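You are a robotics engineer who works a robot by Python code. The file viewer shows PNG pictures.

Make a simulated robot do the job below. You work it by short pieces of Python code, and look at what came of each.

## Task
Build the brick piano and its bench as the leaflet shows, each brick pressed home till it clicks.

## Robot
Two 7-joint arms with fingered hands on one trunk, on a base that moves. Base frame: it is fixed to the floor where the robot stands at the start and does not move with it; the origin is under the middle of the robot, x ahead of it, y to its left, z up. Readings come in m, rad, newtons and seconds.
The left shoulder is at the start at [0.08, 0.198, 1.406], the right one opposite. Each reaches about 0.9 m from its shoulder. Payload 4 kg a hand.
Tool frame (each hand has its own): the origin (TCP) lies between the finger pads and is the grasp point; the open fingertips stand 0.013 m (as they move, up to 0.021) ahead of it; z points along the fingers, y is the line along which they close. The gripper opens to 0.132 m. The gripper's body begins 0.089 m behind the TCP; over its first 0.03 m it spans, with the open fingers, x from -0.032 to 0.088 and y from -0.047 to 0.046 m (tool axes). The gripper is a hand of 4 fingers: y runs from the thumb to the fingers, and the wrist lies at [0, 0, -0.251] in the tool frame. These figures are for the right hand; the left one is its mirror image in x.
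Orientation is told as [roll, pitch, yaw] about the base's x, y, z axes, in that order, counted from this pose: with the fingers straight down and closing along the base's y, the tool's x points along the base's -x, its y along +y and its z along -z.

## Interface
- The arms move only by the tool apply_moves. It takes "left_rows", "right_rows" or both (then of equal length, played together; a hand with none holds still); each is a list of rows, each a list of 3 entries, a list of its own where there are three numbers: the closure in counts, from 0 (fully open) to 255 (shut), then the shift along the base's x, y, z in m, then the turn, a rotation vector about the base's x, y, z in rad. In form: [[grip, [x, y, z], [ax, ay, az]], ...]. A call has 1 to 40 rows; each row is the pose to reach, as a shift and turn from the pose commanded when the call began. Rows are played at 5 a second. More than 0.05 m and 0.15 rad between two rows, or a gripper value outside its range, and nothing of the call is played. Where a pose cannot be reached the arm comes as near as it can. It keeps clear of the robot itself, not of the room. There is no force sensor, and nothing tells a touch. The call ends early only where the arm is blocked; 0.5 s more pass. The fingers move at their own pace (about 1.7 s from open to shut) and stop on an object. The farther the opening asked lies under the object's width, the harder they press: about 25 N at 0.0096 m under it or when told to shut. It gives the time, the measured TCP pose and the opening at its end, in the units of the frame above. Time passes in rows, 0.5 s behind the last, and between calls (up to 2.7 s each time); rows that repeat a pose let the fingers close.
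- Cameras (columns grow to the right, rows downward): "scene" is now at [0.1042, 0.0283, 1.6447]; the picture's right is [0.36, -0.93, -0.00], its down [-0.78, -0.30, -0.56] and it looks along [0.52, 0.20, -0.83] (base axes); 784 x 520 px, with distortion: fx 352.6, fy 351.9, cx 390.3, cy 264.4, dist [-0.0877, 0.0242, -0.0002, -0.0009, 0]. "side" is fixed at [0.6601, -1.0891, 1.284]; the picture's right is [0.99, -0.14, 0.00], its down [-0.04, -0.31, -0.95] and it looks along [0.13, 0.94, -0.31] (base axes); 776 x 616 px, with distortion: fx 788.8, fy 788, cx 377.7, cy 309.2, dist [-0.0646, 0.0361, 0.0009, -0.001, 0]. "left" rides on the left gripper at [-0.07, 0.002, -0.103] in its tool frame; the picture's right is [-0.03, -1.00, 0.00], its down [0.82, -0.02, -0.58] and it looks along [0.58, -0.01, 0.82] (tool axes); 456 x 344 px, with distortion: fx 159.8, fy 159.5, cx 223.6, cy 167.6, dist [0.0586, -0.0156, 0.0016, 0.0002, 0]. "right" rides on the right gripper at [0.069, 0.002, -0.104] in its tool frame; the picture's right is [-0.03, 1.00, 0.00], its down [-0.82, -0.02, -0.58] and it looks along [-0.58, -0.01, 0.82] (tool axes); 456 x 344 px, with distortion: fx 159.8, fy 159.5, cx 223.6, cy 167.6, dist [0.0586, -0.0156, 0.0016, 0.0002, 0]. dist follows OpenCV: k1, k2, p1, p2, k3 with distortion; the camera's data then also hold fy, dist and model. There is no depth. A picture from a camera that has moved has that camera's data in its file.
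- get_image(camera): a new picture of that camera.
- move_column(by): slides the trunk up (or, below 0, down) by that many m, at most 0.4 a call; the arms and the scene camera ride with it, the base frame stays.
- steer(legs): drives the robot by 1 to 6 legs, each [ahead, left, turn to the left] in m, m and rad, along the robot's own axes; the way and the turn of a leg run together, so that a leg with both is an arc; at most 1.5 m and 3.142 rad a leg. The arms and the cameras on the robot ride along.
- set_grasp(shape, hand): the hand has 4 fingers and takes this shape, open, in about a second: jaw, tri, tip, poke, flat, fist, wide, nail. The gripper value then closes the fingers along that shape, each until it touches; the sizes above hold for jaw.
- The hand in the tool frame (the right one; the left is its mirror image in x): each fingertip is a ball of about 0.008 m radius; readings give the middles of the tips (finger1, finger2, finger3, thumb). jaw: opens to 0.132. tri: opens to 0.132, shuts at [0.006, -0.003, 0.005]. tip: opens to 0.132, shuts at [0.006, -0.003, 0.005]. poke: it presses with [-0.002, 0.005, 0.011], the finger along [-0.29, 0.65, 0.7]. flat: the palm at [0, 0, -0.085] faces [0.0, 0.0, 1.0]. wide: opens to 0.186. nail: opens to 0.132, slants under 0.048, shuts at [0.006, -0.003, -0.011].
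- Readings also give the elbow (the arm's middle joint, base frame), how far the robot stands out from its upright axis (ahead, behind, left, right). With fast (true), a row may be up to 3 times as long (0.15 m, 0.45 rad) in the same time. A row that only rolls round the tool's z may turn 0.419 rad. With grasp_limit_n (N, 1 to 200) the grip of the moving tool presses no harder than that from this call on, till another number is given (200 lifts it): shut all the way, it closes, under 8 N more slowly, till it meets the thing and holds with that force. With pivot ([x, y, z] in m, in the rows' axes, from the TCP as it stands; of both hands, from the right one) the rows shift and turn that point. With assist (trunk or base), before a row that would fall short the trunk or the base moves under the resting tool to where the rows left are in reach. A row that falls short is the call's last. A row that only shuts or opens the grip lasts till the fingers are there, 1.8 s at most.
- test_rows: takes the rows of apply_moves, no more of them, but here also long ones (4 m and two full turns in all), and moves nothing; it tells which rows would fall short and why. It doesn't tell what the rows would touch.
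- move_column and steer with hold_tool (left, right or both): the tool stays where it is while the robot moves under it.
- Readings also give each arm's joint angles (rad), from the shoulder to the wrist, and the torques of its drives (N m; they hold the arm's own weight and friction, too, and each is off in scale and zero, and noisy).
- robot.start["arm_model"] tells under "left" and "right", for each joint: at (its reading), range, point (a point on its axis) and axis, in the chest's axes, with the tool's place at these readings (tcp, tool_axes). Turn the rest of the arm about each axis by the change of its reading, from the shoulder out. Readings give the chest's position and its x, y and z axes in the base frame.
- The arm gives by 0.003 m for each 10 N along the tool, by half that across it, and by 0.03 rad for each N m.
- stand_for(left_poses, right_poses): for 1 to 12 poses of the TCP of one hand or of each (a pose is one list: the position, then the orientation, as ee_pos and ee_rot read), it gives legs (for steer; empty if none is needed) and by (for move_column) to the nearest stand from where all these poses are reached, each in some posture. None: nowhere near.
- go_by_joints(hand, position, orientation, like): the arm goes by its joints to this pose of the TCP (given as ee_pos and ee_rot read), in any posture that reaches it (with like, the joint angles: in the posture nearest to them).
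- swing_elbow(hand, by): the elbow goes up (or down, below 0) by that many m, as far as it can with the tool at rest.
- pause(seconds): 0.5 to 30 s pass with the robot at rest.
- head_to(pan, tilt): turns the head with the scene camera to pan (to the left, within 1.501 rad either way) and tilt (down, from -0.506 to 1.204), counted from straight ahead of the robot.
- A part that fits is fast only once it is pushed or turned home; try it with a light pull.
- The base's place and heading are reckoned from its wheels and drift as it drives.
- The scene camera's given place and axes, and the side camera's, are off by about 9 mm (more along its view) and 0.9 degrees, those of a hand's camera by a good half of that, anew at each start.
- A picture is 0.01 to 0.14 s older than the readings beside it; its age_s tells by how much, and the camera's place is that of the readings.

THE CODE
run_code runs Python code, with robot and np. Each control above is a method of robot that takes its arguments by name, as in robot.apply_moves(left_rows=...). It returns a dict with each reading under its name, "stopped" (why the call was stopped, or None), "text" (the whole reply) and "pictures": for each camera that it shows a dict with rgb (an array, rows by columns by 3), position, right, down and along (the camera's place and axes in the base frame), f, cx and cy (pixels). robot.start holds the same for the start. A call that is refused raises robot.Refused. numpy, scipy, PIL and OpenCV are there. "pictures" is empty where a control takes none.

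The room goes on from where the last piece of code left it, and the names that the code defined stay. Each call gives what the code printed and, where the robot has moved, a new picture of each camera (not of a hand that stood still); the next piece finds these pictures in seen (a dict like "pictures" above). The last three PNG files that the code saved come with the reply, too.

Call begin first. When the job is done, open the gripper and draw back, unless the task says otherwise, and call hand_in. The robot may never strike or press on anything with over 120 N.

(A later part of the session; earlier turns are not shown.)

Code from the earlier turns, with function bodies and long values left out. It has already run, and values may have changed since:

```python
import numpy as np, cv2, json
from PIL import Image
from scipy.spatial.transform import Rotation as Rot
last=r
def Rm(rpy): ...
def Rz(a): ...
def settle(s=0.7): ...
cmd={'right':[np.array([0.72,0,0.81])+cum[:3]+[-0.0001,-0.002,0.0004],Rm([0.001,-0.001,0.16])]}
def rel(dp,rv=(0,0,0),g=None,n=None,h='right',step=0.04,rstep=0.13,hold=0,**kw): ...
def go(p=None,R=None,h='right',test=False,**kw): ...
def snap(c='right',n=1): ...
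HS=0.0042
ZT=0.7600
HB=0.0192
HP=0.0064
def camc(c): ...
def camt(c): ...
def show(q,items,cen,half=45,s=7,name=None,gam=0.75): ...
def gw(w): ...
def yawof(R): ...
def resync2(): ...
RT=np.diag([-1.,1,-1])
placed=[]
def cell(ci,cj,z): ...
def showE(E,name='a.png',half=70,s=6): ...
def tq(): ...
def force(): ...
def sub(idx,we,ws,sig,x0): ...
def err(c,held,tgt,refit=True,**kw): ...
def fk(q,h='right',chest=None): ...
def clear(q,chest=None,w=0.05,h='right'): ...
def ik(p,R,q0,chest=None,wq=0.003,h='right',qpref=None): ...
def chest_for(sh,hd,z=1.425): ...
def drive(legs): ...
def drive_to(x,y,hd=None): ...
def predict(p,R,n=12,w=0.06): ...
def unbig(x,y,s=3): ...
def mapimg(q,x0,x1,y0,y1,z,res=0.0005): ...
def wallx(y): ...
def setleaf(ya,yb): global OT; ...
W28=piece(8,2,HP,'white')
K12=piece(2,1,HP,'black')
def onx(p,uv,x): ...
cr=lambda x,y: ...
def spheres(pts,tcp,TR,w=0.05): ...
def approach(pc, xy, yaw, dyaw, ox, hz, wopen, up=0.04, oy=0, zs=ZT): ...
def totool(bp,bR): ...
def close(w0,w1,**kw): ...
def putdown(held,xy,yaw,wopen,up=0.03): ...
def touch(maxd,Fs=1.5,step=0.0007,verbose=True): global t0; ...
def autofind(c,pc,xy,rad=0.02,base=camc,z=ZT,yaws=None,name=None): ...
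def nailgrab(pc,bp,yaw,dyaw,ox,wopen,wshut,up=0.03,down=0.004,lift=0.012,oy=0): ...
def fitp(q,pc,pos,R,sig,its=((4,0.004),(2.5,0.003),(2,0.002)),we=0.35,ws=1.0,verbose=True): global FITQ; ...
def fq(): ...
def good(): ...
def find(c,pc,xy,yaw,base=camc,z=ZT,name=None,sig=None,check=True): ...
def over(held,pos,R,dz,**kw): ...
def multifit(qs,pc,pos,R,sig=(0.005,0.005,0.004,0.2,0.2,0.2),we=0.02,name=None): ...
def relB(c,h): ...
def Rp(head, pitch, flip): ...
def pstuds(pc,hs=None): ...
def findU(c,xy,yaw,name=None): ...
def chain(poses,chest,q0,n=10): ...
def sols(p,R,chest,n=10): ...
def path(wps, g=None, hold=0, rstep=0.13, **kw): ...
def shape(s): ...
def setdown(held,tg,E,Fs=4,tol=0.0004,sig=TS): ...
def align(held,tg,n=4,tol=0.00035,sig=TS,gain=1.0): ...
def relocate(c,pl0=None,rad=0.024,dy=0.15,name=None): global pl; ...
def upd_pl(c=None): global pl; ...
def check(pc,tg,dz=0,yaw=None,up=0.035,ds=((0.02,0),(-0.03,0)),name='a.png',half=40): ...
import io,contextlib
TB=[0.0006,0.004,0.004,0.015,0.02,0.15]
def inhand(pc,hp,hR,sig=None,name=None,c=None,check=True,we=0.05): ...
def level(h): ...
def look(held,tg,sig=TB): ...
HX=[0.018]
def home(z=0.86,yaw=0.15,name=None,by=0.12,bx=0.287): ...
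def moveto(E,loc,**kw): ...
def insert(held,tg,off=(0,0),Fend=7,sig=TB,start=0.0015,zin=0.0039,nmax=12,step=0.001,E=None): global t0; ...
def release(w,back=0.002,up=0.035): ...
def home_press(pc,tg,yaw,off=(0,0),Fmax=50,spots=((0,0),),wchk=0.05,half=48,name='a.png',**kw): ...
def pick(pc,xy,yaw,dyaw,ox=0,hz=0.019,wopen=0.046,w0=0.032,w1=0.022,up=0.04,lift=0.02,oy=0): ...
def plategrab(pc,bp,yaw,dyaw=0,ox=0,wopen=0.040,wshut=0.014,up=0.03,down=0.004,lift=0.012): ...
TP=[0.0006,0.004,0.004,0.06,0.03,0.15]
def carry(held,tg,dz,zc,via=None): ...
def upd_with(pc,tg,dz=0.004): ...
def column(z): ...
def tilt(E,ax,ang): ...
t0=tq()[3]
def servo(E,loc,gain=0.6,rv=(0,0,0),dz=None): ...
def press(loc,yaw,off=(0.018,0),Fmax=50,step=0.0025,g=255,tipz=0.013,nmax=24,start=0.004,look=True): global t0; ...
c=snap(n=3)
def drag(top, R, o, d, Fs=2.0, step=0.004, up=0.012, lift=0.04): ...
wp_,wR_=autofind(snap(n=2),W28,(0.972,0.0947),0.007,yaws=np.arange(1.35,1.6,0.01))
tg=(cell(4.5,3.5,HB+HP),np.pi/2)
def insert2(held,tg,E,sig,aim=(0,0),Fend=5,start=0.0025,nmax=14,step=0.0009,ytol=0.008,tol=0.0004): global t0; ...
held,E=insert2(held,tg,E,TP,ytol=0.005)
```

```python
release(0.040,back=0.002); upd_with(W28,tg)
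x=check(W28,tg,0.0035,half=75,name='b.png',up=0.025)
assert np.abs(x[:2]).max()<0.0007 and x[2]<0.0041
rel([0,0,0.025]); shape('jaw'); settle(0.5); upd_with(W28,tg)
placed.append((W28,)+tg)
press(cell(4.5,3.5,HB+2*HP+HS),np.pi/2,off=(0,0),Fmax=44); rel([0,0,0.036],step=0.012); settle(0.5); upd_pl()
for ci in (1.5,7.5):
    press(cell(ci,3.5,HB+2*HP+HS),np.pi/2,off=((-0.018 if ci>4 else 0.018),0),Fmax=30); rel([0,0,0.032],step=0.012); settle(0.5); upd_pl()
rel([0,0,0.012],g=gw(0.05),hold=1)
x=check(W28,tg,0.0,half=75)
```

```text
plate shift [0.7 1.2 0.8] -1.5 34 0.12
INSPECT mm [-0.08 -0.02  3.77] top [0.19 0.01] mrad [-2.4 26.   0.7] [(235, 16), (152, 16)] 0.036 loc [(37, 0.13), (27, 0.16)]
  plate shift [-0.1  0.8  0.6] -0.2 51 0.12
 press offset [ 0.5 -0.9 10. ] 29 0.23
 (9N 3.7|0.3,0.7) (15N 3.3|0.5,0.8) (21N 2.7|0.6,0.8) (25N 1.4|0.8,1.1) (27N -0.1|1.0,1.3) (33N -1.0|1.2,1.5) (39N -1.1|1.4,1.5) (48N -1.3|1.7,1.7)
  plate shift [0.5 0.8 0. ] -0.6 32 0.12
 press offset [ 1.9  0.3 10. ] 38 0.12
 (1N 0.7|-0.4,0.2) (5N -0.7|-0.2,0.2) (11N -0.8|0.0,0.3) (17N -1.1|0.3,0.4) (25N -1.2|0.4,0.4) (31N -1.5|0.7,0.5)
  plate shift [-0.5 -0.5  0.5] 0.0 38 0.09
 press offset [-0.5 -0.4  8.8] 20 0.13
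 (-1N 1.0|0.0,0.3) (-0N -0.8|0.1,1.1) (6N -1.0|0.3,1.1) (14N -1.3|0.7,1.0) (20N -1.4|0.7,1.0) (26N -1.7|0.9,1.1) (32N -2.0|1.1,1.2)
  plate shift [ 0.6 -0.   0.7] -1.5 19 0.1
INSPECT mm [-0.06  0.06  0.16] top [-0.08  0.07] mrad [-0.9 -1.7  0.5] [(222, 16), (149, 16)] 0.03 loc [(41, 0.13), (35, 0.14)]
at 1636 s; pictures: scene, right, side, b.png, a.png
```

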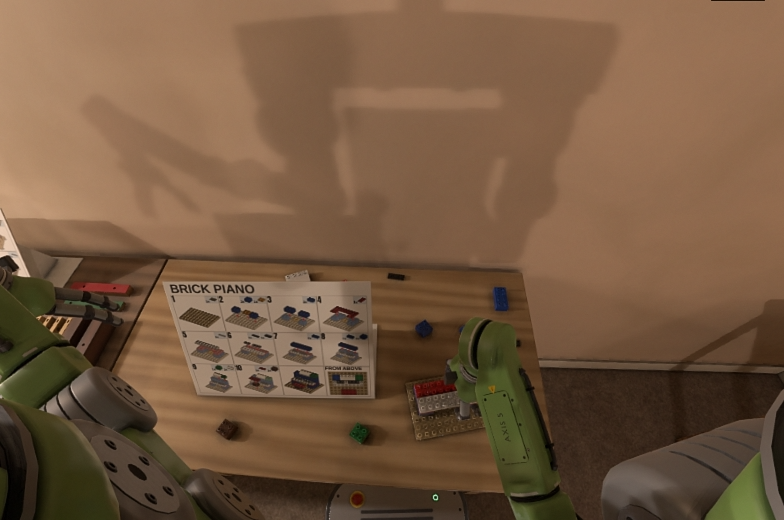

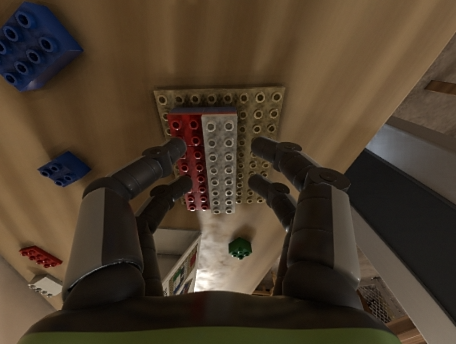

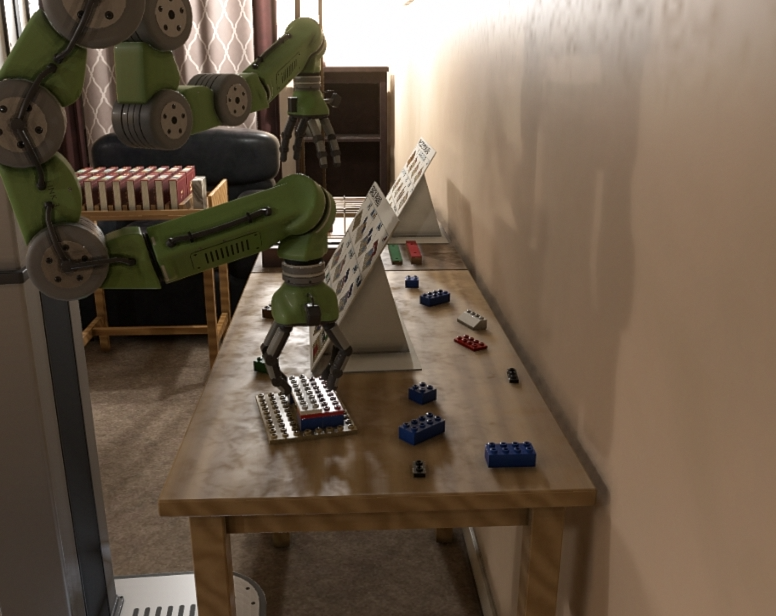

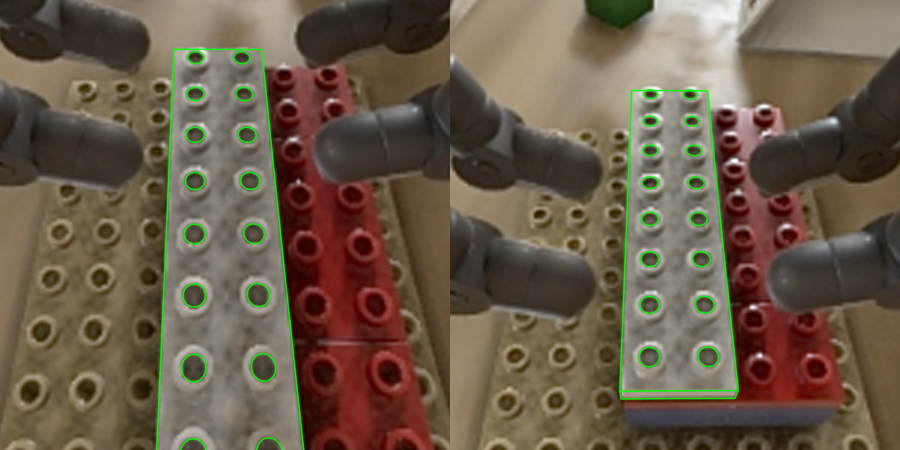

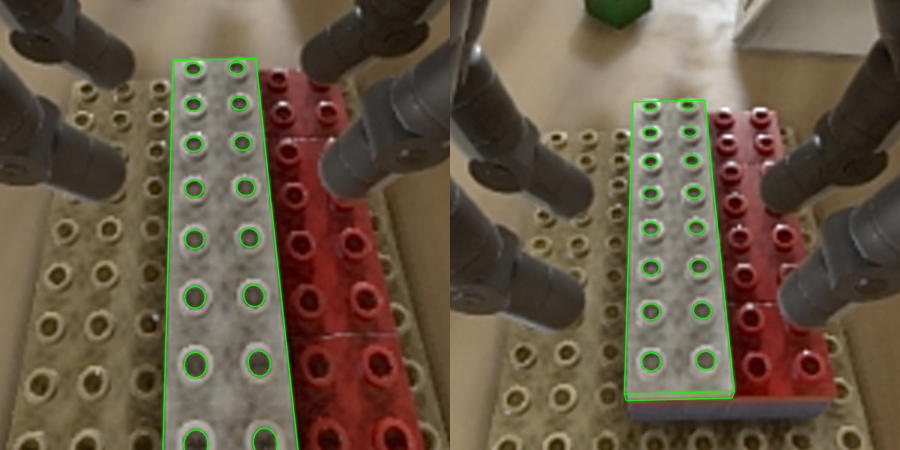

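```python
rel([0,0,0.03]); shape('nail'); go([0.80,-0.12,0.85],[0,0,1.5],g=gw(0.026),hold=3)
go([0.841,-0.165,0.80],[0,0,1.5]); resync2(); c=snap(n=4)
kp,kR=find(c,K12,(0.840,-0.183),1.5,name='a.png',check=False); print(FITQ)
q=camc(c); kp2,kR2=fitp(q,K12,kp,kR,[0.01,0.01,1e-5,1e-5,1e-5,0.2],we=0.35,ws=0); print(kp2,yawof(kR2),FITQ)
show(q,[(K12,kp2,kR2)],kp2,40,8,'b.png',gam=0.45)
```

```text
resync [-0.1 -2.  -0.5] [-0.9  2.1  1. ]
  found [ 0.8413 -0.1832  0.76  ] 1.5314 studs 1/2 rms 0.02
{'ns': 1, 'ne': 34, 'rms': 0.02002717319800597, 'tot': 2}
[ 0.844  -0.1869  0.76  ] 1.618168437558776 {'ns': 1, 'ne': 54, 'rms': 0.20016145760796109, 'tot': 2}
at 1640 s; pictures: scene, right, side, a.png, b.png
```

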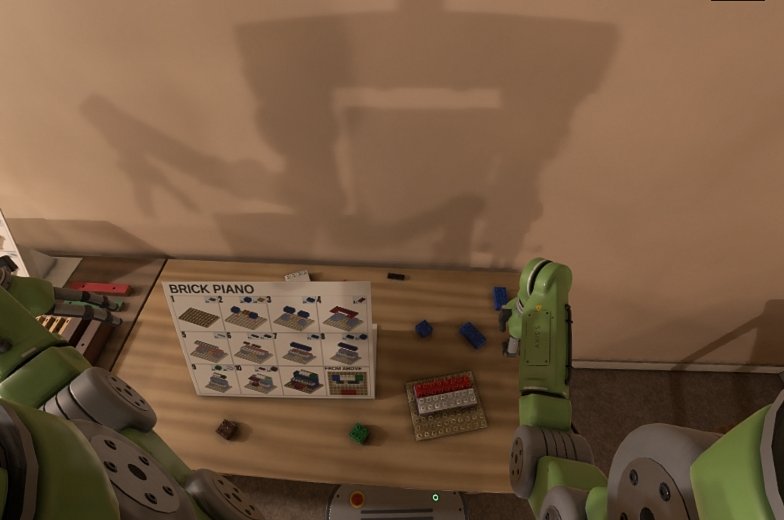

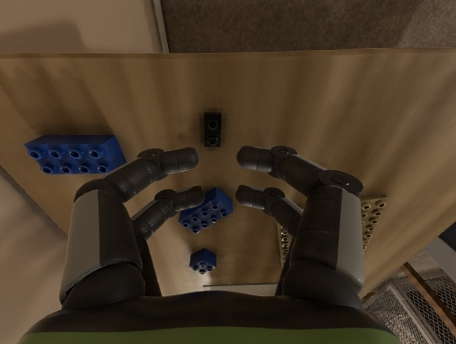

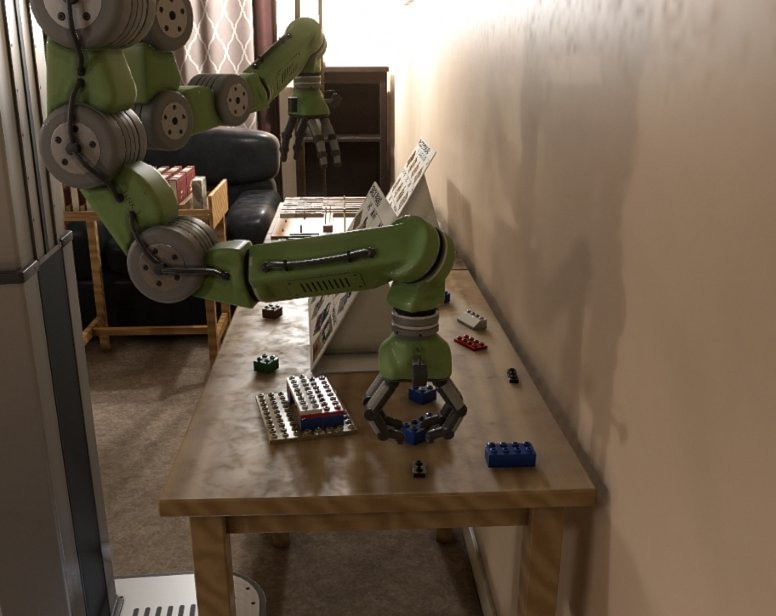

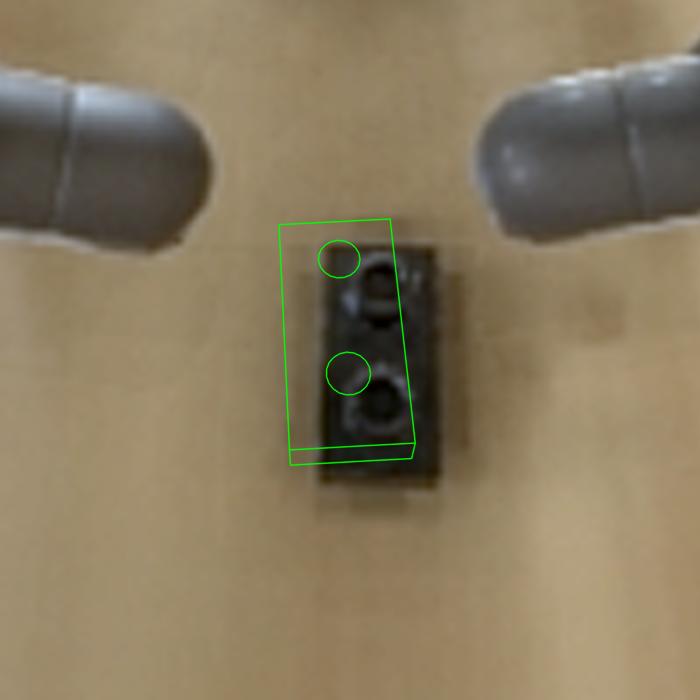

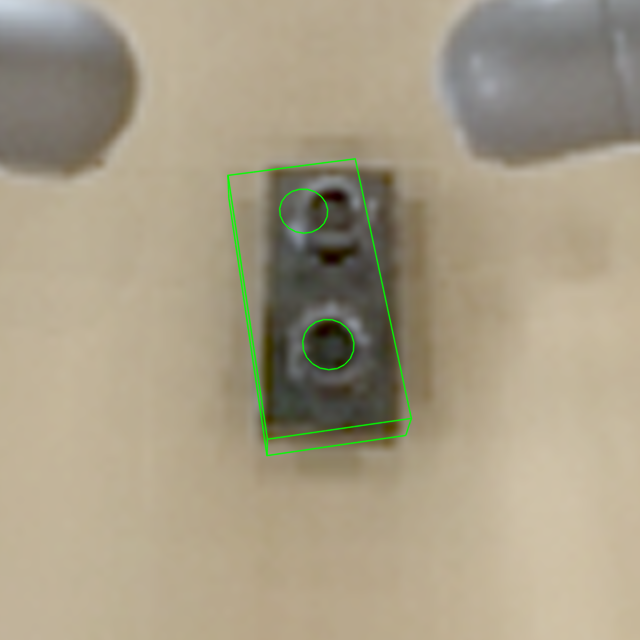

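```python
def findK(c,pc,xy,yaw,name=None,z=ZT,base=camc):
    q=base(c); bp,bR=fitp(q,pc,[xy[0],xy[1],z],Rz(yaw),[0.01,0.01,1e-5,1e-5,1e-5,0.2],its=((5,0.004),(4,0.003),(3,0.003),(2,0.002)),we=0.25,ws=0.7)
    print('  foundK',bp,round(yawof(bR),4),FITQ)
    bad=FITQ['ne']<25 or FITQ['rms']>0.7
    if name or bad: show(q,[(pc,bp,bR)],bp,40,8,name or 'bad.png',gam=0.5)
    if bad: raise RuntimeError('poor black fit')
    return bp,bR
kp,kR=findK(c,K12,(0.846,-0.186),1.47,'a.png')
Rt=Rm([0,0,yawof(kR)]); go(kp-Rt@[0.018,0,-0.001]+[0,0,0.008],Rt,step=0.012); settle(0.6)
c=snap(n=4); kp,kR=findK(c,K12,kp,yawof(kR),'b.png')
```

```text
foundK [ 0.8458 -0.187   0.76  ] 1.432 {'ns': 2, 'ne': 64, 'rms': 0.16245928604484158, 'tot': 2}
  foundK [ 0.8461 -0.1879  0.76  ] 1.4222 {'ns': 2, 'ne': 60, 'rms': 0.37570473175705243, 'tot': 2}
at 1642 s; pictures: scene, right, side, a.png, b.png
```

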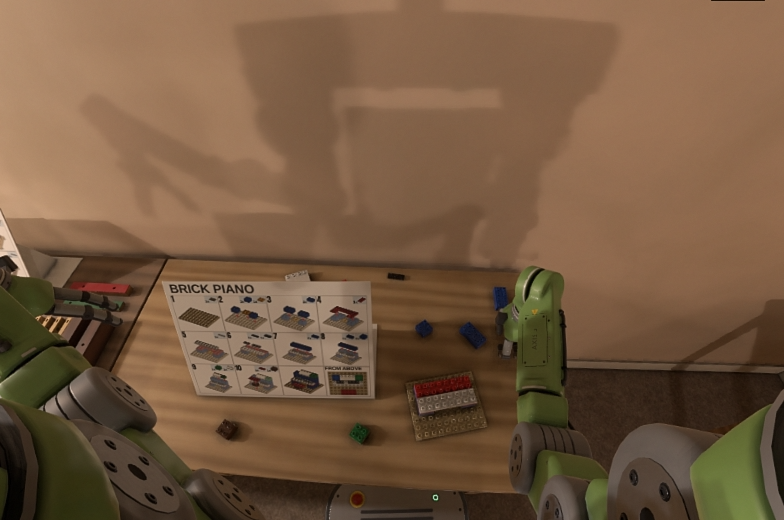

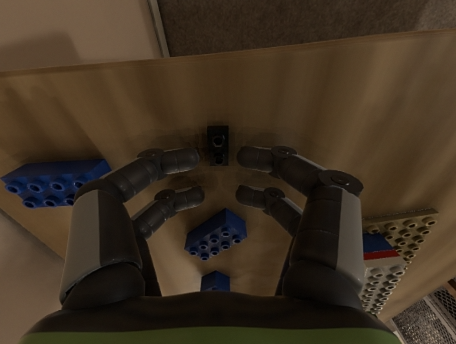

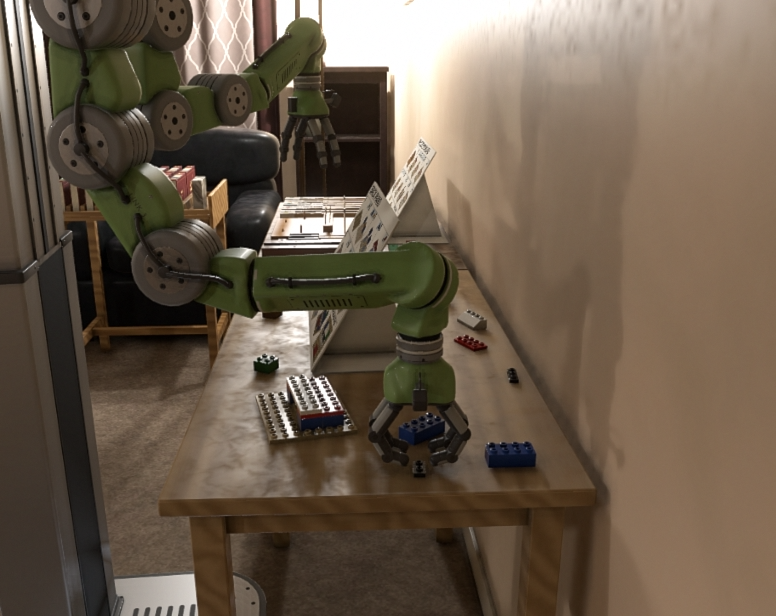

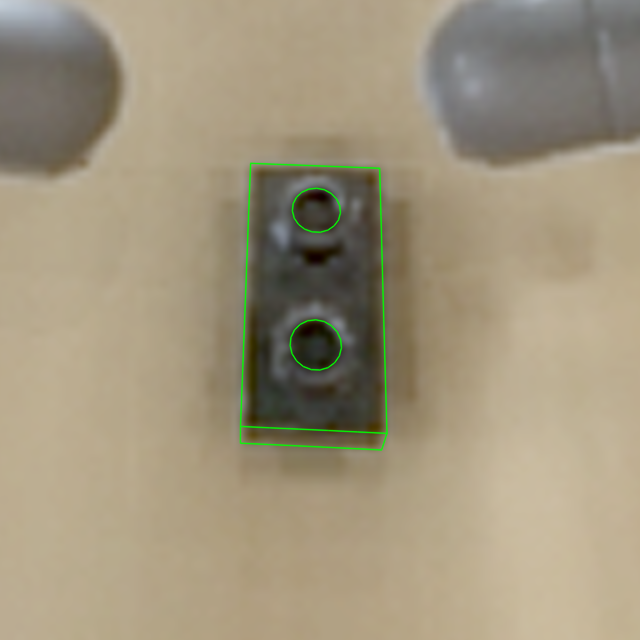

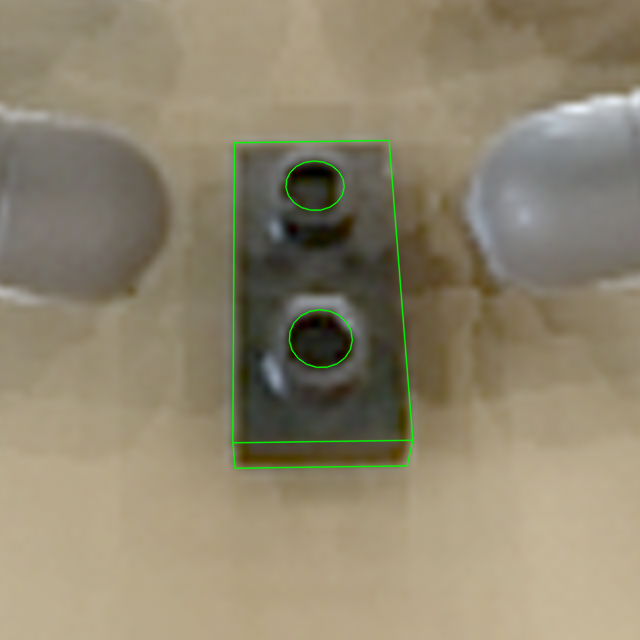

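```python
def inK(pc,hp,hR,sig,c=None,name=None):
    c=c or snap(n=2); q=camt(c); hp,hR=fitp(q,pc,hp,hR,sig,its=((4,0.003),(3,0.003),(2,0.002)),we=0.2,ws=0.7)
    print('  inK',np.round(hp*1000,2),np.round(Rot.from_matrix(RT@hR).as_rotvec()*1000),'w',c['w'],FITQ['ns'],FITQ['ne'],round(FITQ['rms'],2),'t',last['t'])
    return (pc,hp,hR),show(q,[(pc,hp,hR)],hp,36,7,name,gam=0.5)
Rt=Rm([0,0,yawof(kR)]); go(kp-Rt@[0.018,0,-0.001]+[0,0,0.001],Rt,g=gw(0.023),step=0.004,hold=2); settle(0.5)
ok,F=touch(0.009,step=0.001); rel([0,0,-0.004],hold=2); settle(0.5); F=force(); print('down',F); print(snap()['tips'])
h0,a0=inK(K12,np.array([0.018,0,-0.005]),RT,[0.004,0.004,0.002,1e-4,1e-4,0.15])
rel([0,0,0],g=gw(0.005),hold=2); settle(0.5); h1,a1=inK(*h0,TP)
rel([0,0,F/2200+0.006],step=0.005); settle(0.5); h2,a2=inK(*h1,TP); print(snap()['tips'])
settle(3); h3,a3=inK(*h2,TP)
Image.fromarray(np.hstack([a0,a1,a2,a3])).save('a.png')
```

```text
touch [0.3, 0.3, 3.3] z 0.757
down 8.606765911985002
[[ 0.0183  0.0187 -0.0108]
 [-0.018   0.0194 -0.0108]
 [-0.0174 -0.0191 -0.0116]
 [ 0.0182 -0.0189 -0.0111]]
  inK [17.02  0.96 -2.15] [-0. -0. 10.] w 0.0225 2 40 0.26 t 1647.3
  inK [17.31 -0.34 -3.9 ] [ 37. -34. -20.] w 0.0078 2 14 0.09 t 1648.9
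  inK [16.9  -1.68  0.55] [-50.   4. -19.] w 0.0076 2 23 0.08 t 1650.3
[[ 0.018   0.0114 -0.0114]
 [-0.018   0.0083 -0.0133]
 [-0.0181 -0.0072 -0.0141]
 [ 0.0178 -0.0137 -0.011 ]]
  inK [16.9  -1.42  2.28] [-12.  19. -15.] w 0.0062 2 25 0.14 t 1653.3
at 1653 s; pictures: scene, right, side
```

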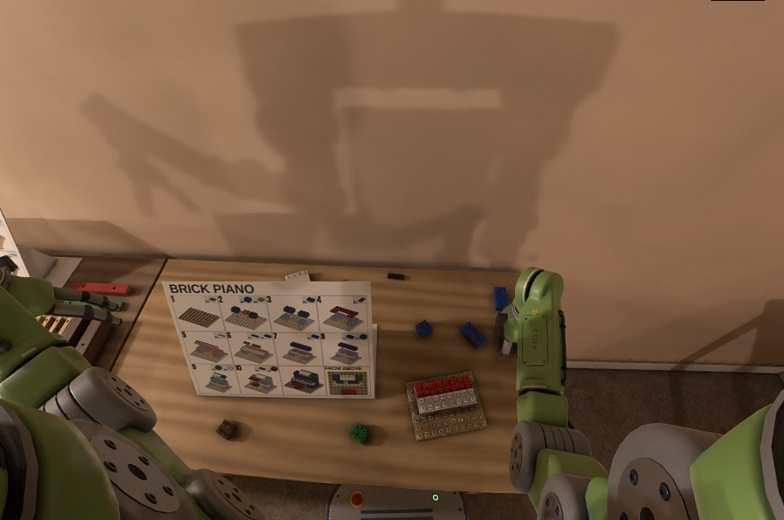

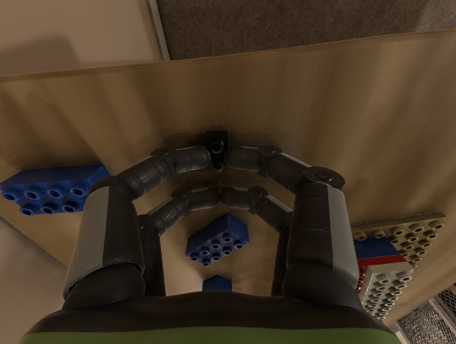

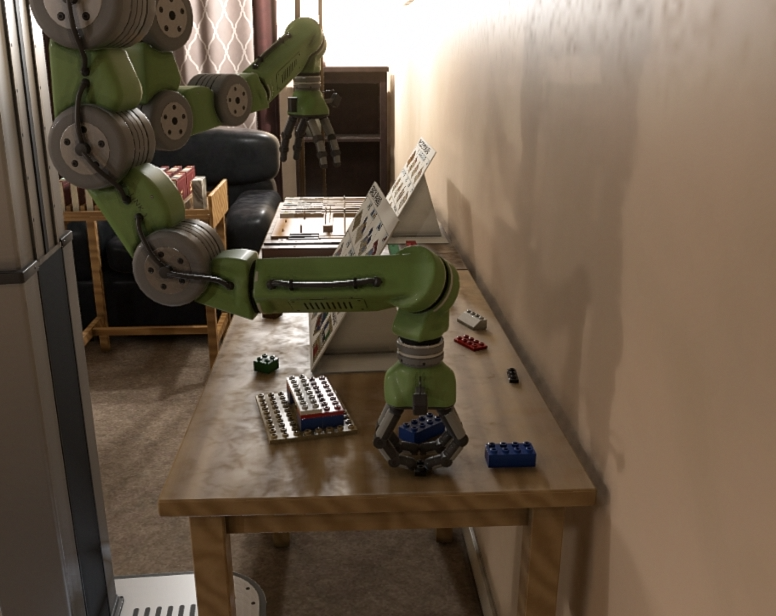

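```python
h4,a4=inK(*h3,TP); print(cmd['right'][0]); print(snap()['tips'])
Image.fromarray(np.vstack([np.hstack([a0,a1,a2]),np.hstack([a3,a4,a4*0])])).save('k1.png')
```

```text
inK [16.93 -1.24  2.29] [  7.  23. -14.] w 0.0062 2 24 0.14 t 1653.3
[ 0.8488 -0.1701  0.7629]
[[ 0.0178  0.0115 -0.0103]
 [-0.0183  0.0077 -0.0125]
 [-0.018  -0.008  -0.012 ]
 [ 0.0191 -0.0128 -0.0097]]
at 1653 s; pictures: k1.png
```

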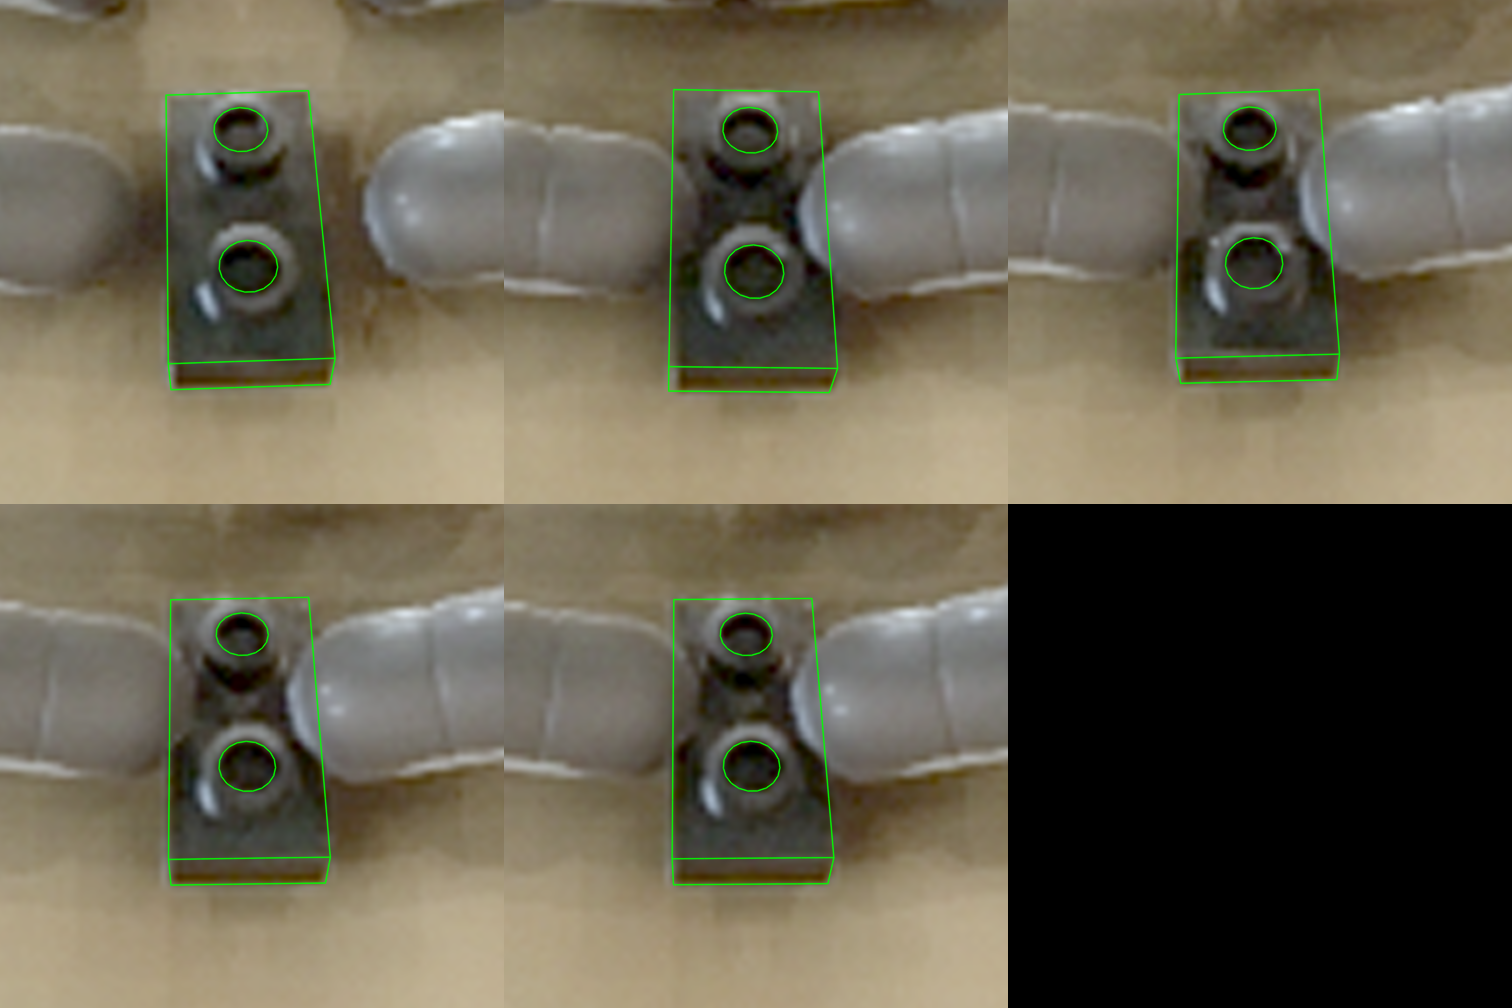

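```python
def trial(pc,hp0,ox,lim,down=0.003,lift=0.012,wait=3,g=255,wopen=0.023):
    global kp,kR
    rel([0,0,0],g=gw(wopen),hold=2,grasp_limit_n=200); rel([0,0,0.767-cmd['right'][0][2]],hold=1); settle(0.5)
    kp,kR=findK(snap(n=2),pc,kp,yawof(kR))
    Rt=Rm([0,0,yawof(kR)]); go(kp-Rt@[ox,0,-0.001]+[0,0,0.001],Rt,step=0.004,hold=1); settle(0.5)
    ok,F=touch(0.009,step=0.001); rel([0,0,-down],hold=2); settle(0.5); F=force(); print('down',round(F,1))
    h0,a0=inK(pc,np.array([ox,0,-0.003]),RT,[0.004,0.004,0.002,1e-4,1e-4,0.15])
    rel([0,0,0],g=g,hold=(4 if lim<8 else 1),grasp_limit_n=lim); h1,a1=inK(*h0,TP)
    rel([0,0,F/2200+lift],step=0.008); h2,a2=inK(*h1,TP); print('  tcp z',round(cmd['right'][0][2],4))
    settle(wait); h3,a3=inK(*h2,TP)
    return [h0,h1,h2,h3],np.hstack([a0,a1,a2,a3])
hs,im=trial(K12,None,0.018,5); Image.fromarray(im).save('k2.png')
```

```text
foundK [ 0.8478 -0.1875  0.76  ] 1.4118 {'ns': 2, 'ne': 58, 'rms': 0.34515694481042997, 'tot': 2}
  touch [-1.4, 0.3, 1.3, 3.0] z 0.756
down 11.0
  inK [18.08  1.42 -1.94] [-0. -0.  2.] w 0.0228 2 42 0.22 t 1662.0
  inK [18.54 -0.82 -3.4 ] [ -5. -19. -17.] w 0.0076 2 24 0.11 t 1663.5
  inK [17.89 -0.89  2.18] [-26.  -8. -15.] w 0.0038 2 38 0.42 t 1664.6
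  tcp z 0.77
  inK [17.61 -0.98  3.19] [-45.  -1. -17.] w 0.0034 2 37 0.45 t 1667.6
at 1668 s; pictures: scene, right, side
```

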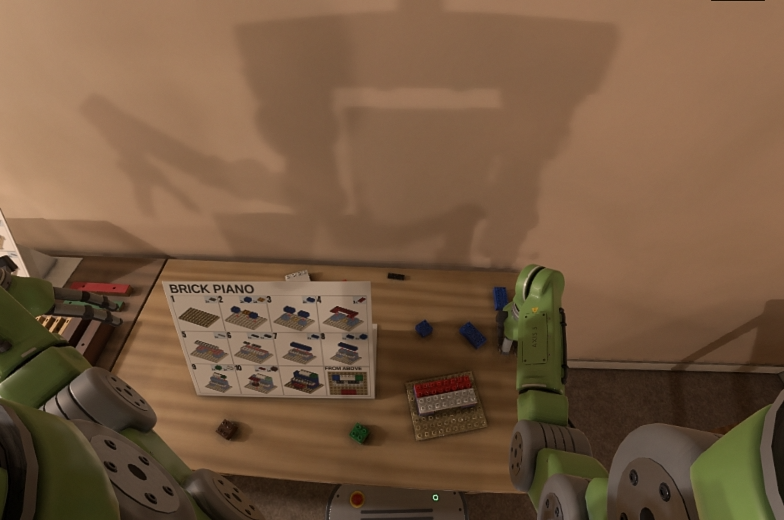

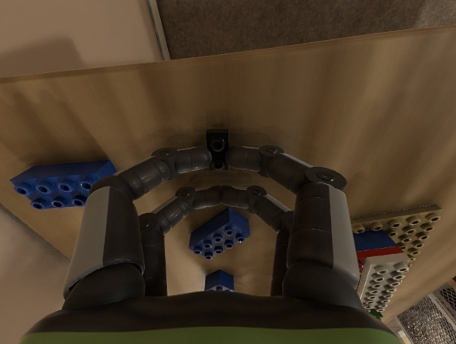

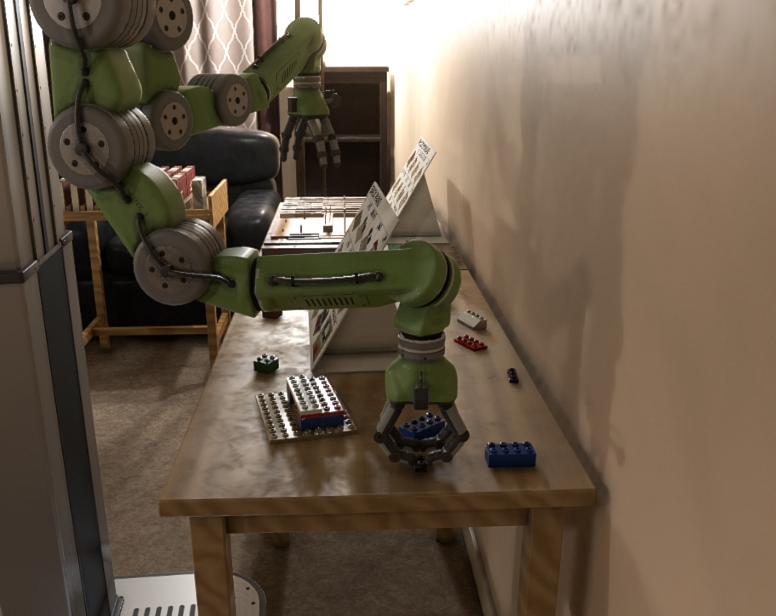

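```python
h=hs[-1]; ims=[]
for i in range(5):
    settle(2); h,a=inK(*h,TP); ims.append(a)
Image.fromarray(np.vstack([im[:,504:],np.hstack(ims[::2])])).save('k2.png')
```

```text
inK [17.54 -1.04  3.32] [-52.  -1. -17.] w 0.0034 2 37 0.47 t 1669.6
  inK [17.5  -1.08  3.42] [-57.  -1. -17.] w 0.0034 2 37 0.48 t 1671.6
  inK [17.49 -1.15  3.41] [-59.  -3. -22.] w 0.0034 2 37 0.45 t 1673.6
  inK [17.48 -1.14  3.36] [-50. -10. -16.] w 0.0032 2 37 0.51 t 1675.6
  inK [17.47 -1.13  3.36] [-49. -12. -16.] w 0.0032 2 37 0.51 t 1677.6
at 1678 s; pictures: scene, side, k2.png
```

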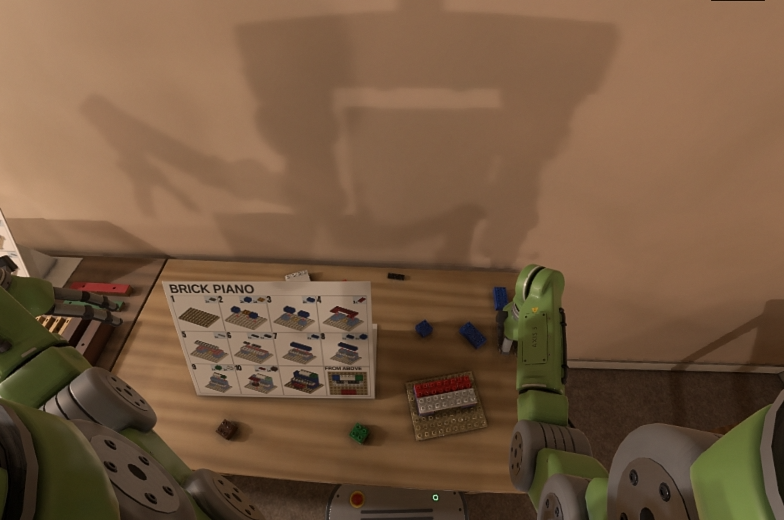

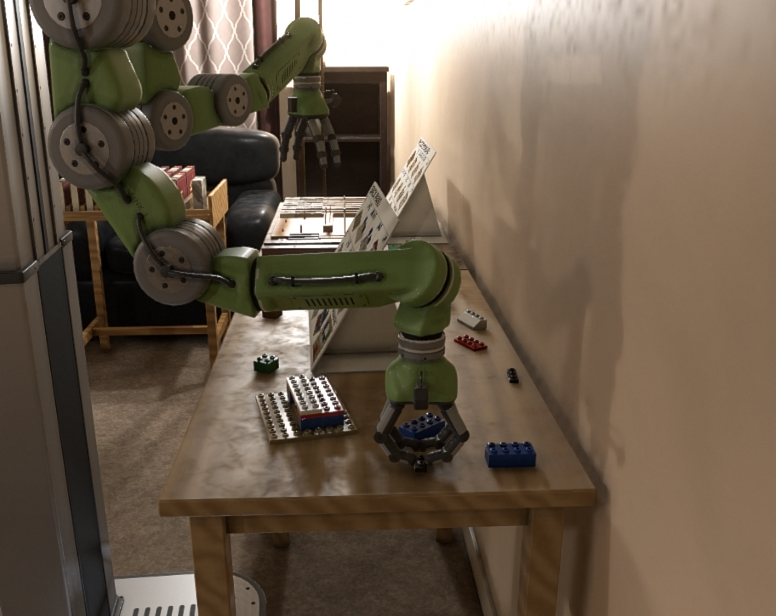

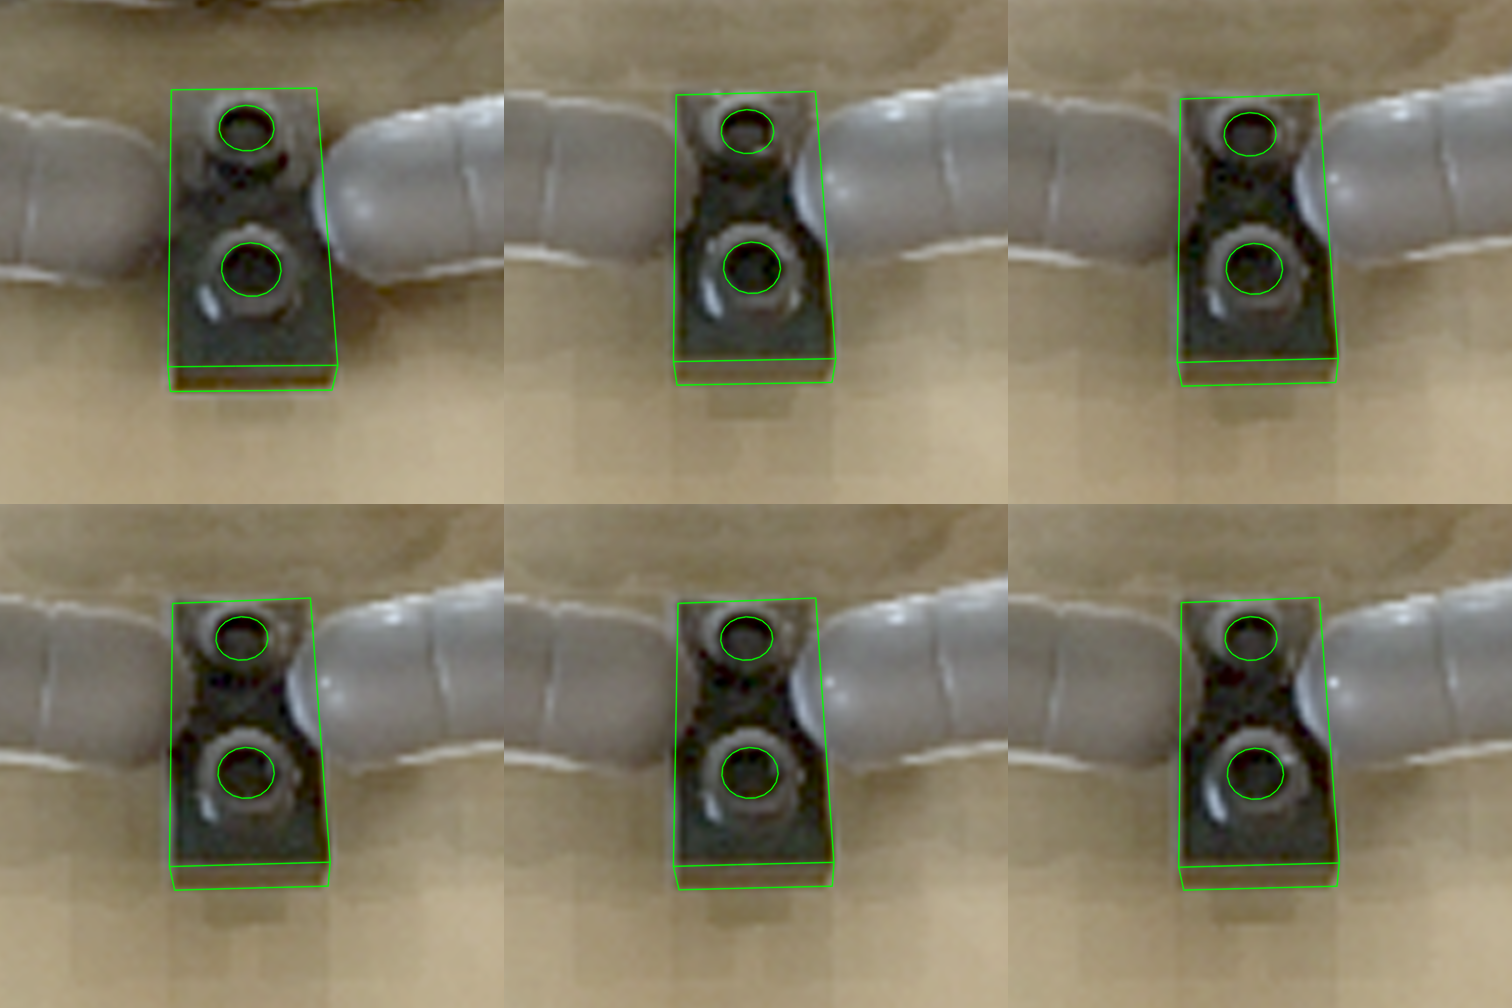

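```python
_look0=look
def look(held,tg,sig=TB):
    if held[0]['col']!='black': return _look0(held,tg,sig)
    global LASTK
    c=snap(n=2)
    with contextlib.redirect_stdout(io.StringIO()):
        h=level(held); h[1][0]=HX[0]
        held,LASTK=inK(*h,sig,c=c); s=dict(FITQ); E=err(c,held,tg,refit=False)
    q=E['q']; print('  e',np.round(E['e']*1000,2),'r',np.round(E['er']*1000),'hp',np.round(held[1]*1000,1),s['ns'],s['ne'],round(s['rms'],2),'| n',len(q['X']),round(float(q['rms']),2),'t-c',np.round((E['tp']-c['cp'])*1000,1))
    if len(q['X'])<10 or q['rms']>0.45 or s['ne']<12: showE(E,'bad.png'); raise RuntimeError('fit poor')
    return held,E
HX[0]=0.0177; TK=[0.0006,0.004,0.004,0.04,0.02,0.15]
held=level(h); tg=(cell(2.5,4,HB+2*HP),np.pi/2)
carry(held,tg,0.012,0.822)
held,E=look(held,tg,TK); a0=LASTK
held,E=insert2(held,tg,E,TK,Fend=2.5,ytol=0.02,nmax=9); showE(E,'b.png',half=50,s=7)
Image.fromarray(np.hstack([a0,LASTK])).save('a.png')
```

```text
e [0.51 4.94 8.76] r [-100.   27.   -7.] hp [14.5 -0.8  6. ] 1 32 0.07 | n 27 0.12 t-c [ 0.6  2.1 -0.6]
  e [ 0.42 -3.81 10.21] r [ 11. -12.  16.] hp [18.  -0.8  2.1] 2 31 0.29 | n 28 0.13 t-c [ 1.   1.8 -1. ]
  e [0.57 2.97 1.89] r [-5. 11. 12.] hp [13.1 -0.9  8.4] 2 34 1.13 | n 28 0.12 t-c [ 1.3  1.5 -0.9]
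  e [-0.32 -3.31 11.49] r [ 14. -38.  -4.] hp [18.1 -0.6  1.5] 2 32 0.31 | n 28 0.13 t-c [ 1.2  2.  -1. ]
  e [-0.15  3.55  2.61] r [-6. -6. -3.] hp [13.2 -0.4  7.9] 2 32 1.22 | n 29 0.16 t-c [ 1.3  1.9 -0.7]
   F  0.1  e [-2.99 -6.02 10.36] r [-19. -14. 220.] hp [20.7  2.  -1.4] 2 33 1.35 | n 28 0.14 t-c [ 0.8  1.7 -1.3]
   F  0.8  e [1.12 2.83 8.55] r [304.  10. -78.] hp [15.1  0.4 -0.1] 2 41 0.93 | n 32 0.15 t-c [ 0.9  2.  -0.9]
   F  0.0  e [1.62 3.12 0.06] r [ -3. -14. -71.] hp [13.4 -0.4  7.5] 2 29 1.2 | n 26 0.13 t-c [ 1.2  2.2 -1. ]
   F  0.3  e [ 0.49 -4.47  6.81] r [  3. -16. -17.] hp [19.3 -0.1  0.1] 2 30 0.46 | n 27 0.14 t-c [ 1.4  2.2 -0.5]
   F  0.1  e [ 0.88  4.22 -2.96] r [ -4.  49. -27.] hp [12.8 -0.6  9.1] 2 31 1.14 | n 28 0.12 t-c [ 1.4  1.9 -0.6]
   F  0.2  e [ 0.72 -5.87  6.88] r [-21. -27.  -8.] hp [20.5 -0.8 -1.6] 2 31 0.33 | n 28 0.16 t-c [ 1.6  2.  -0.5]
   F  0.7  e [ 0.24  5.36 -3.77] r [-1. 23. -8.] hp [13.1 -0.8  8.4] 2 31 1.17 | n 26 0.23 t-c [ 1.4  2.5 -0.2]
   F  3.1  e [ 0.53 -3.07  7.89] r [-19. -64.  13.] hp [21.8 -1.  -4.2] 2 25 0.2 | n 25 0.11 t-c [ 1.1  5.8 -0.2]
at 1695 s; pictures: scene, right, side, b.png, a.png
```

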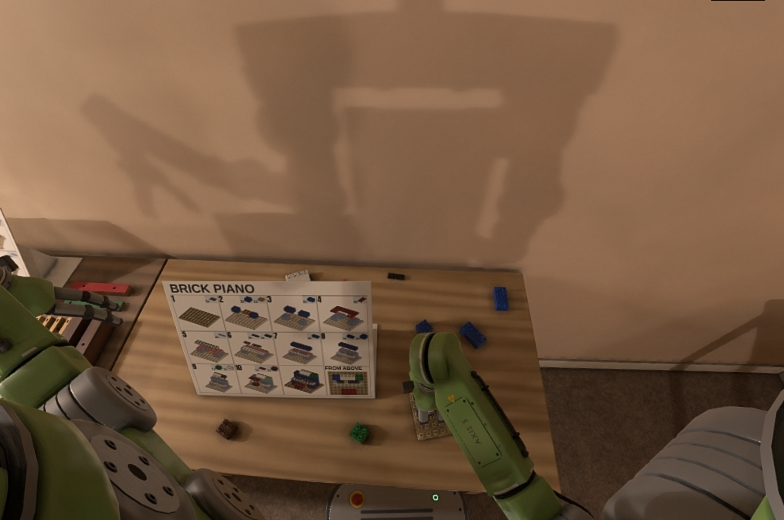

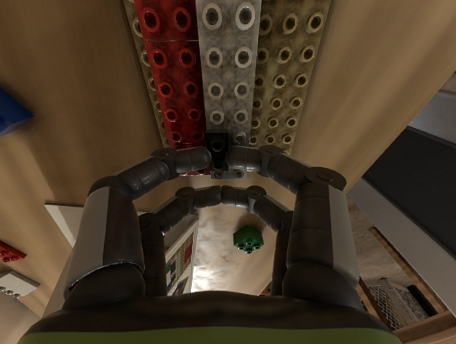

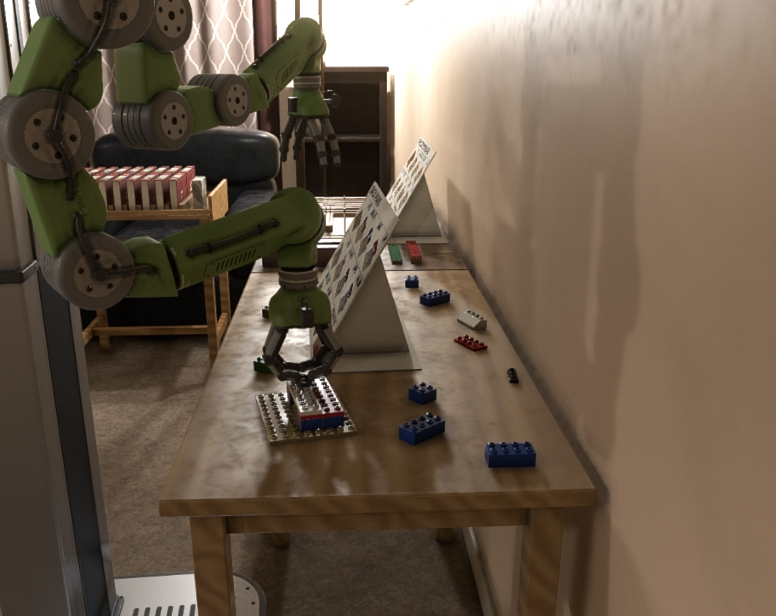

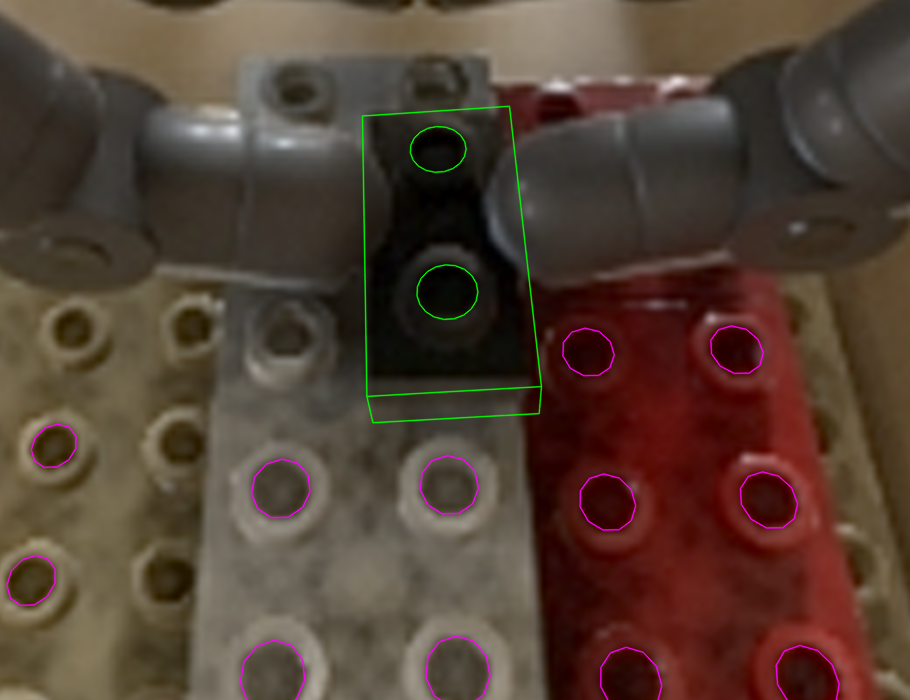

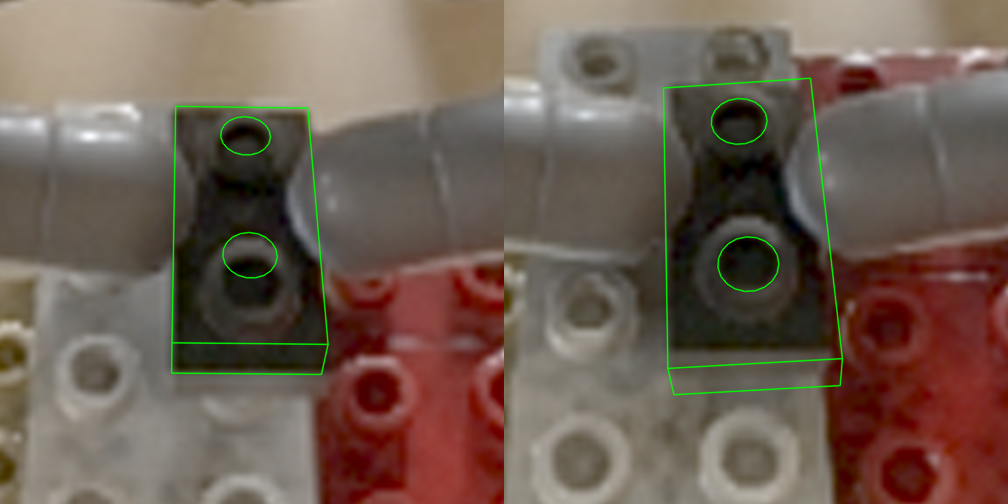

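```python
rel([0,0,0.004],hold=1); settle(0.5)
def fitK(q,pc,p,R,sig,its=((2.5,0.0025),(2,0.002),(1.5,0.0015)),we=0.15,ws=0.8):
    sh=dict(pc,h=0.0002); o=np.array([0,0,pc['h']-0.0002])
    p2,R2=fitp(q,sh,np.array(p)+R@o,R,sig,its=its,we=we,ws=ws); return p2-R2@o,R2
def inK(pc,hp,hR,sig,c=None,name=None):
    c=c or snap(n=2); q=camt(c); hp,hR=fitK(q,pc,hp,hR,sig)
    print('  inK',np.round(hp*1000,2),np.round(Rot.from_matrix(RT@hR).as_rotvec()*1000),'w',c['w'],FITQ['ns'],FITQ['ne'],round(FITQ['rms'],2),'t',last['t'])
    return (pc,hp,hR),show(q,[(pc,hp,hR)],hp,36,7,name,gam=0.5)
c=snap(n=3); ims=[]
for sg in ([1e-5,0.004,0.004,1e-4,1e-4,0.15],[0.004,0.004,0.004,1e-4,1e-4,0.15],[1e-5,0.004,0.004,0.05,0.05,0.15]):
    h,a=inK(K12,np.array([0.0177,-0.001,0.002]),RT,sg,c=c); ims.append(a)
Image.fromarray(np.hstack(ims)).save('a.png'); print(c['tips'])
```

```text
inK [17.7  -0.67  2.31] [ 0. -0. -3.] w 0.0034 2 33 0.34 t 1695.7
  inK [18.25 -0.62  1.24] [-0. -0. -3.] w 0.0034 2 33 0.28 t 1695.7
  inK [17.48 -0.75  2.06] [-11. -36.  -3.] w 0.0034 2 35 0.18 t 1695.7
[[ 0.0181  0.013  -0.0108]
 [-0.0188  0.0066 -0.0117]
 [-0.018  -0.0044 -0.011 ]
 [ 0.0181 -0.0131 -0.0111]]
at 1696 s; pictures: scene, right, side, a.png
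```

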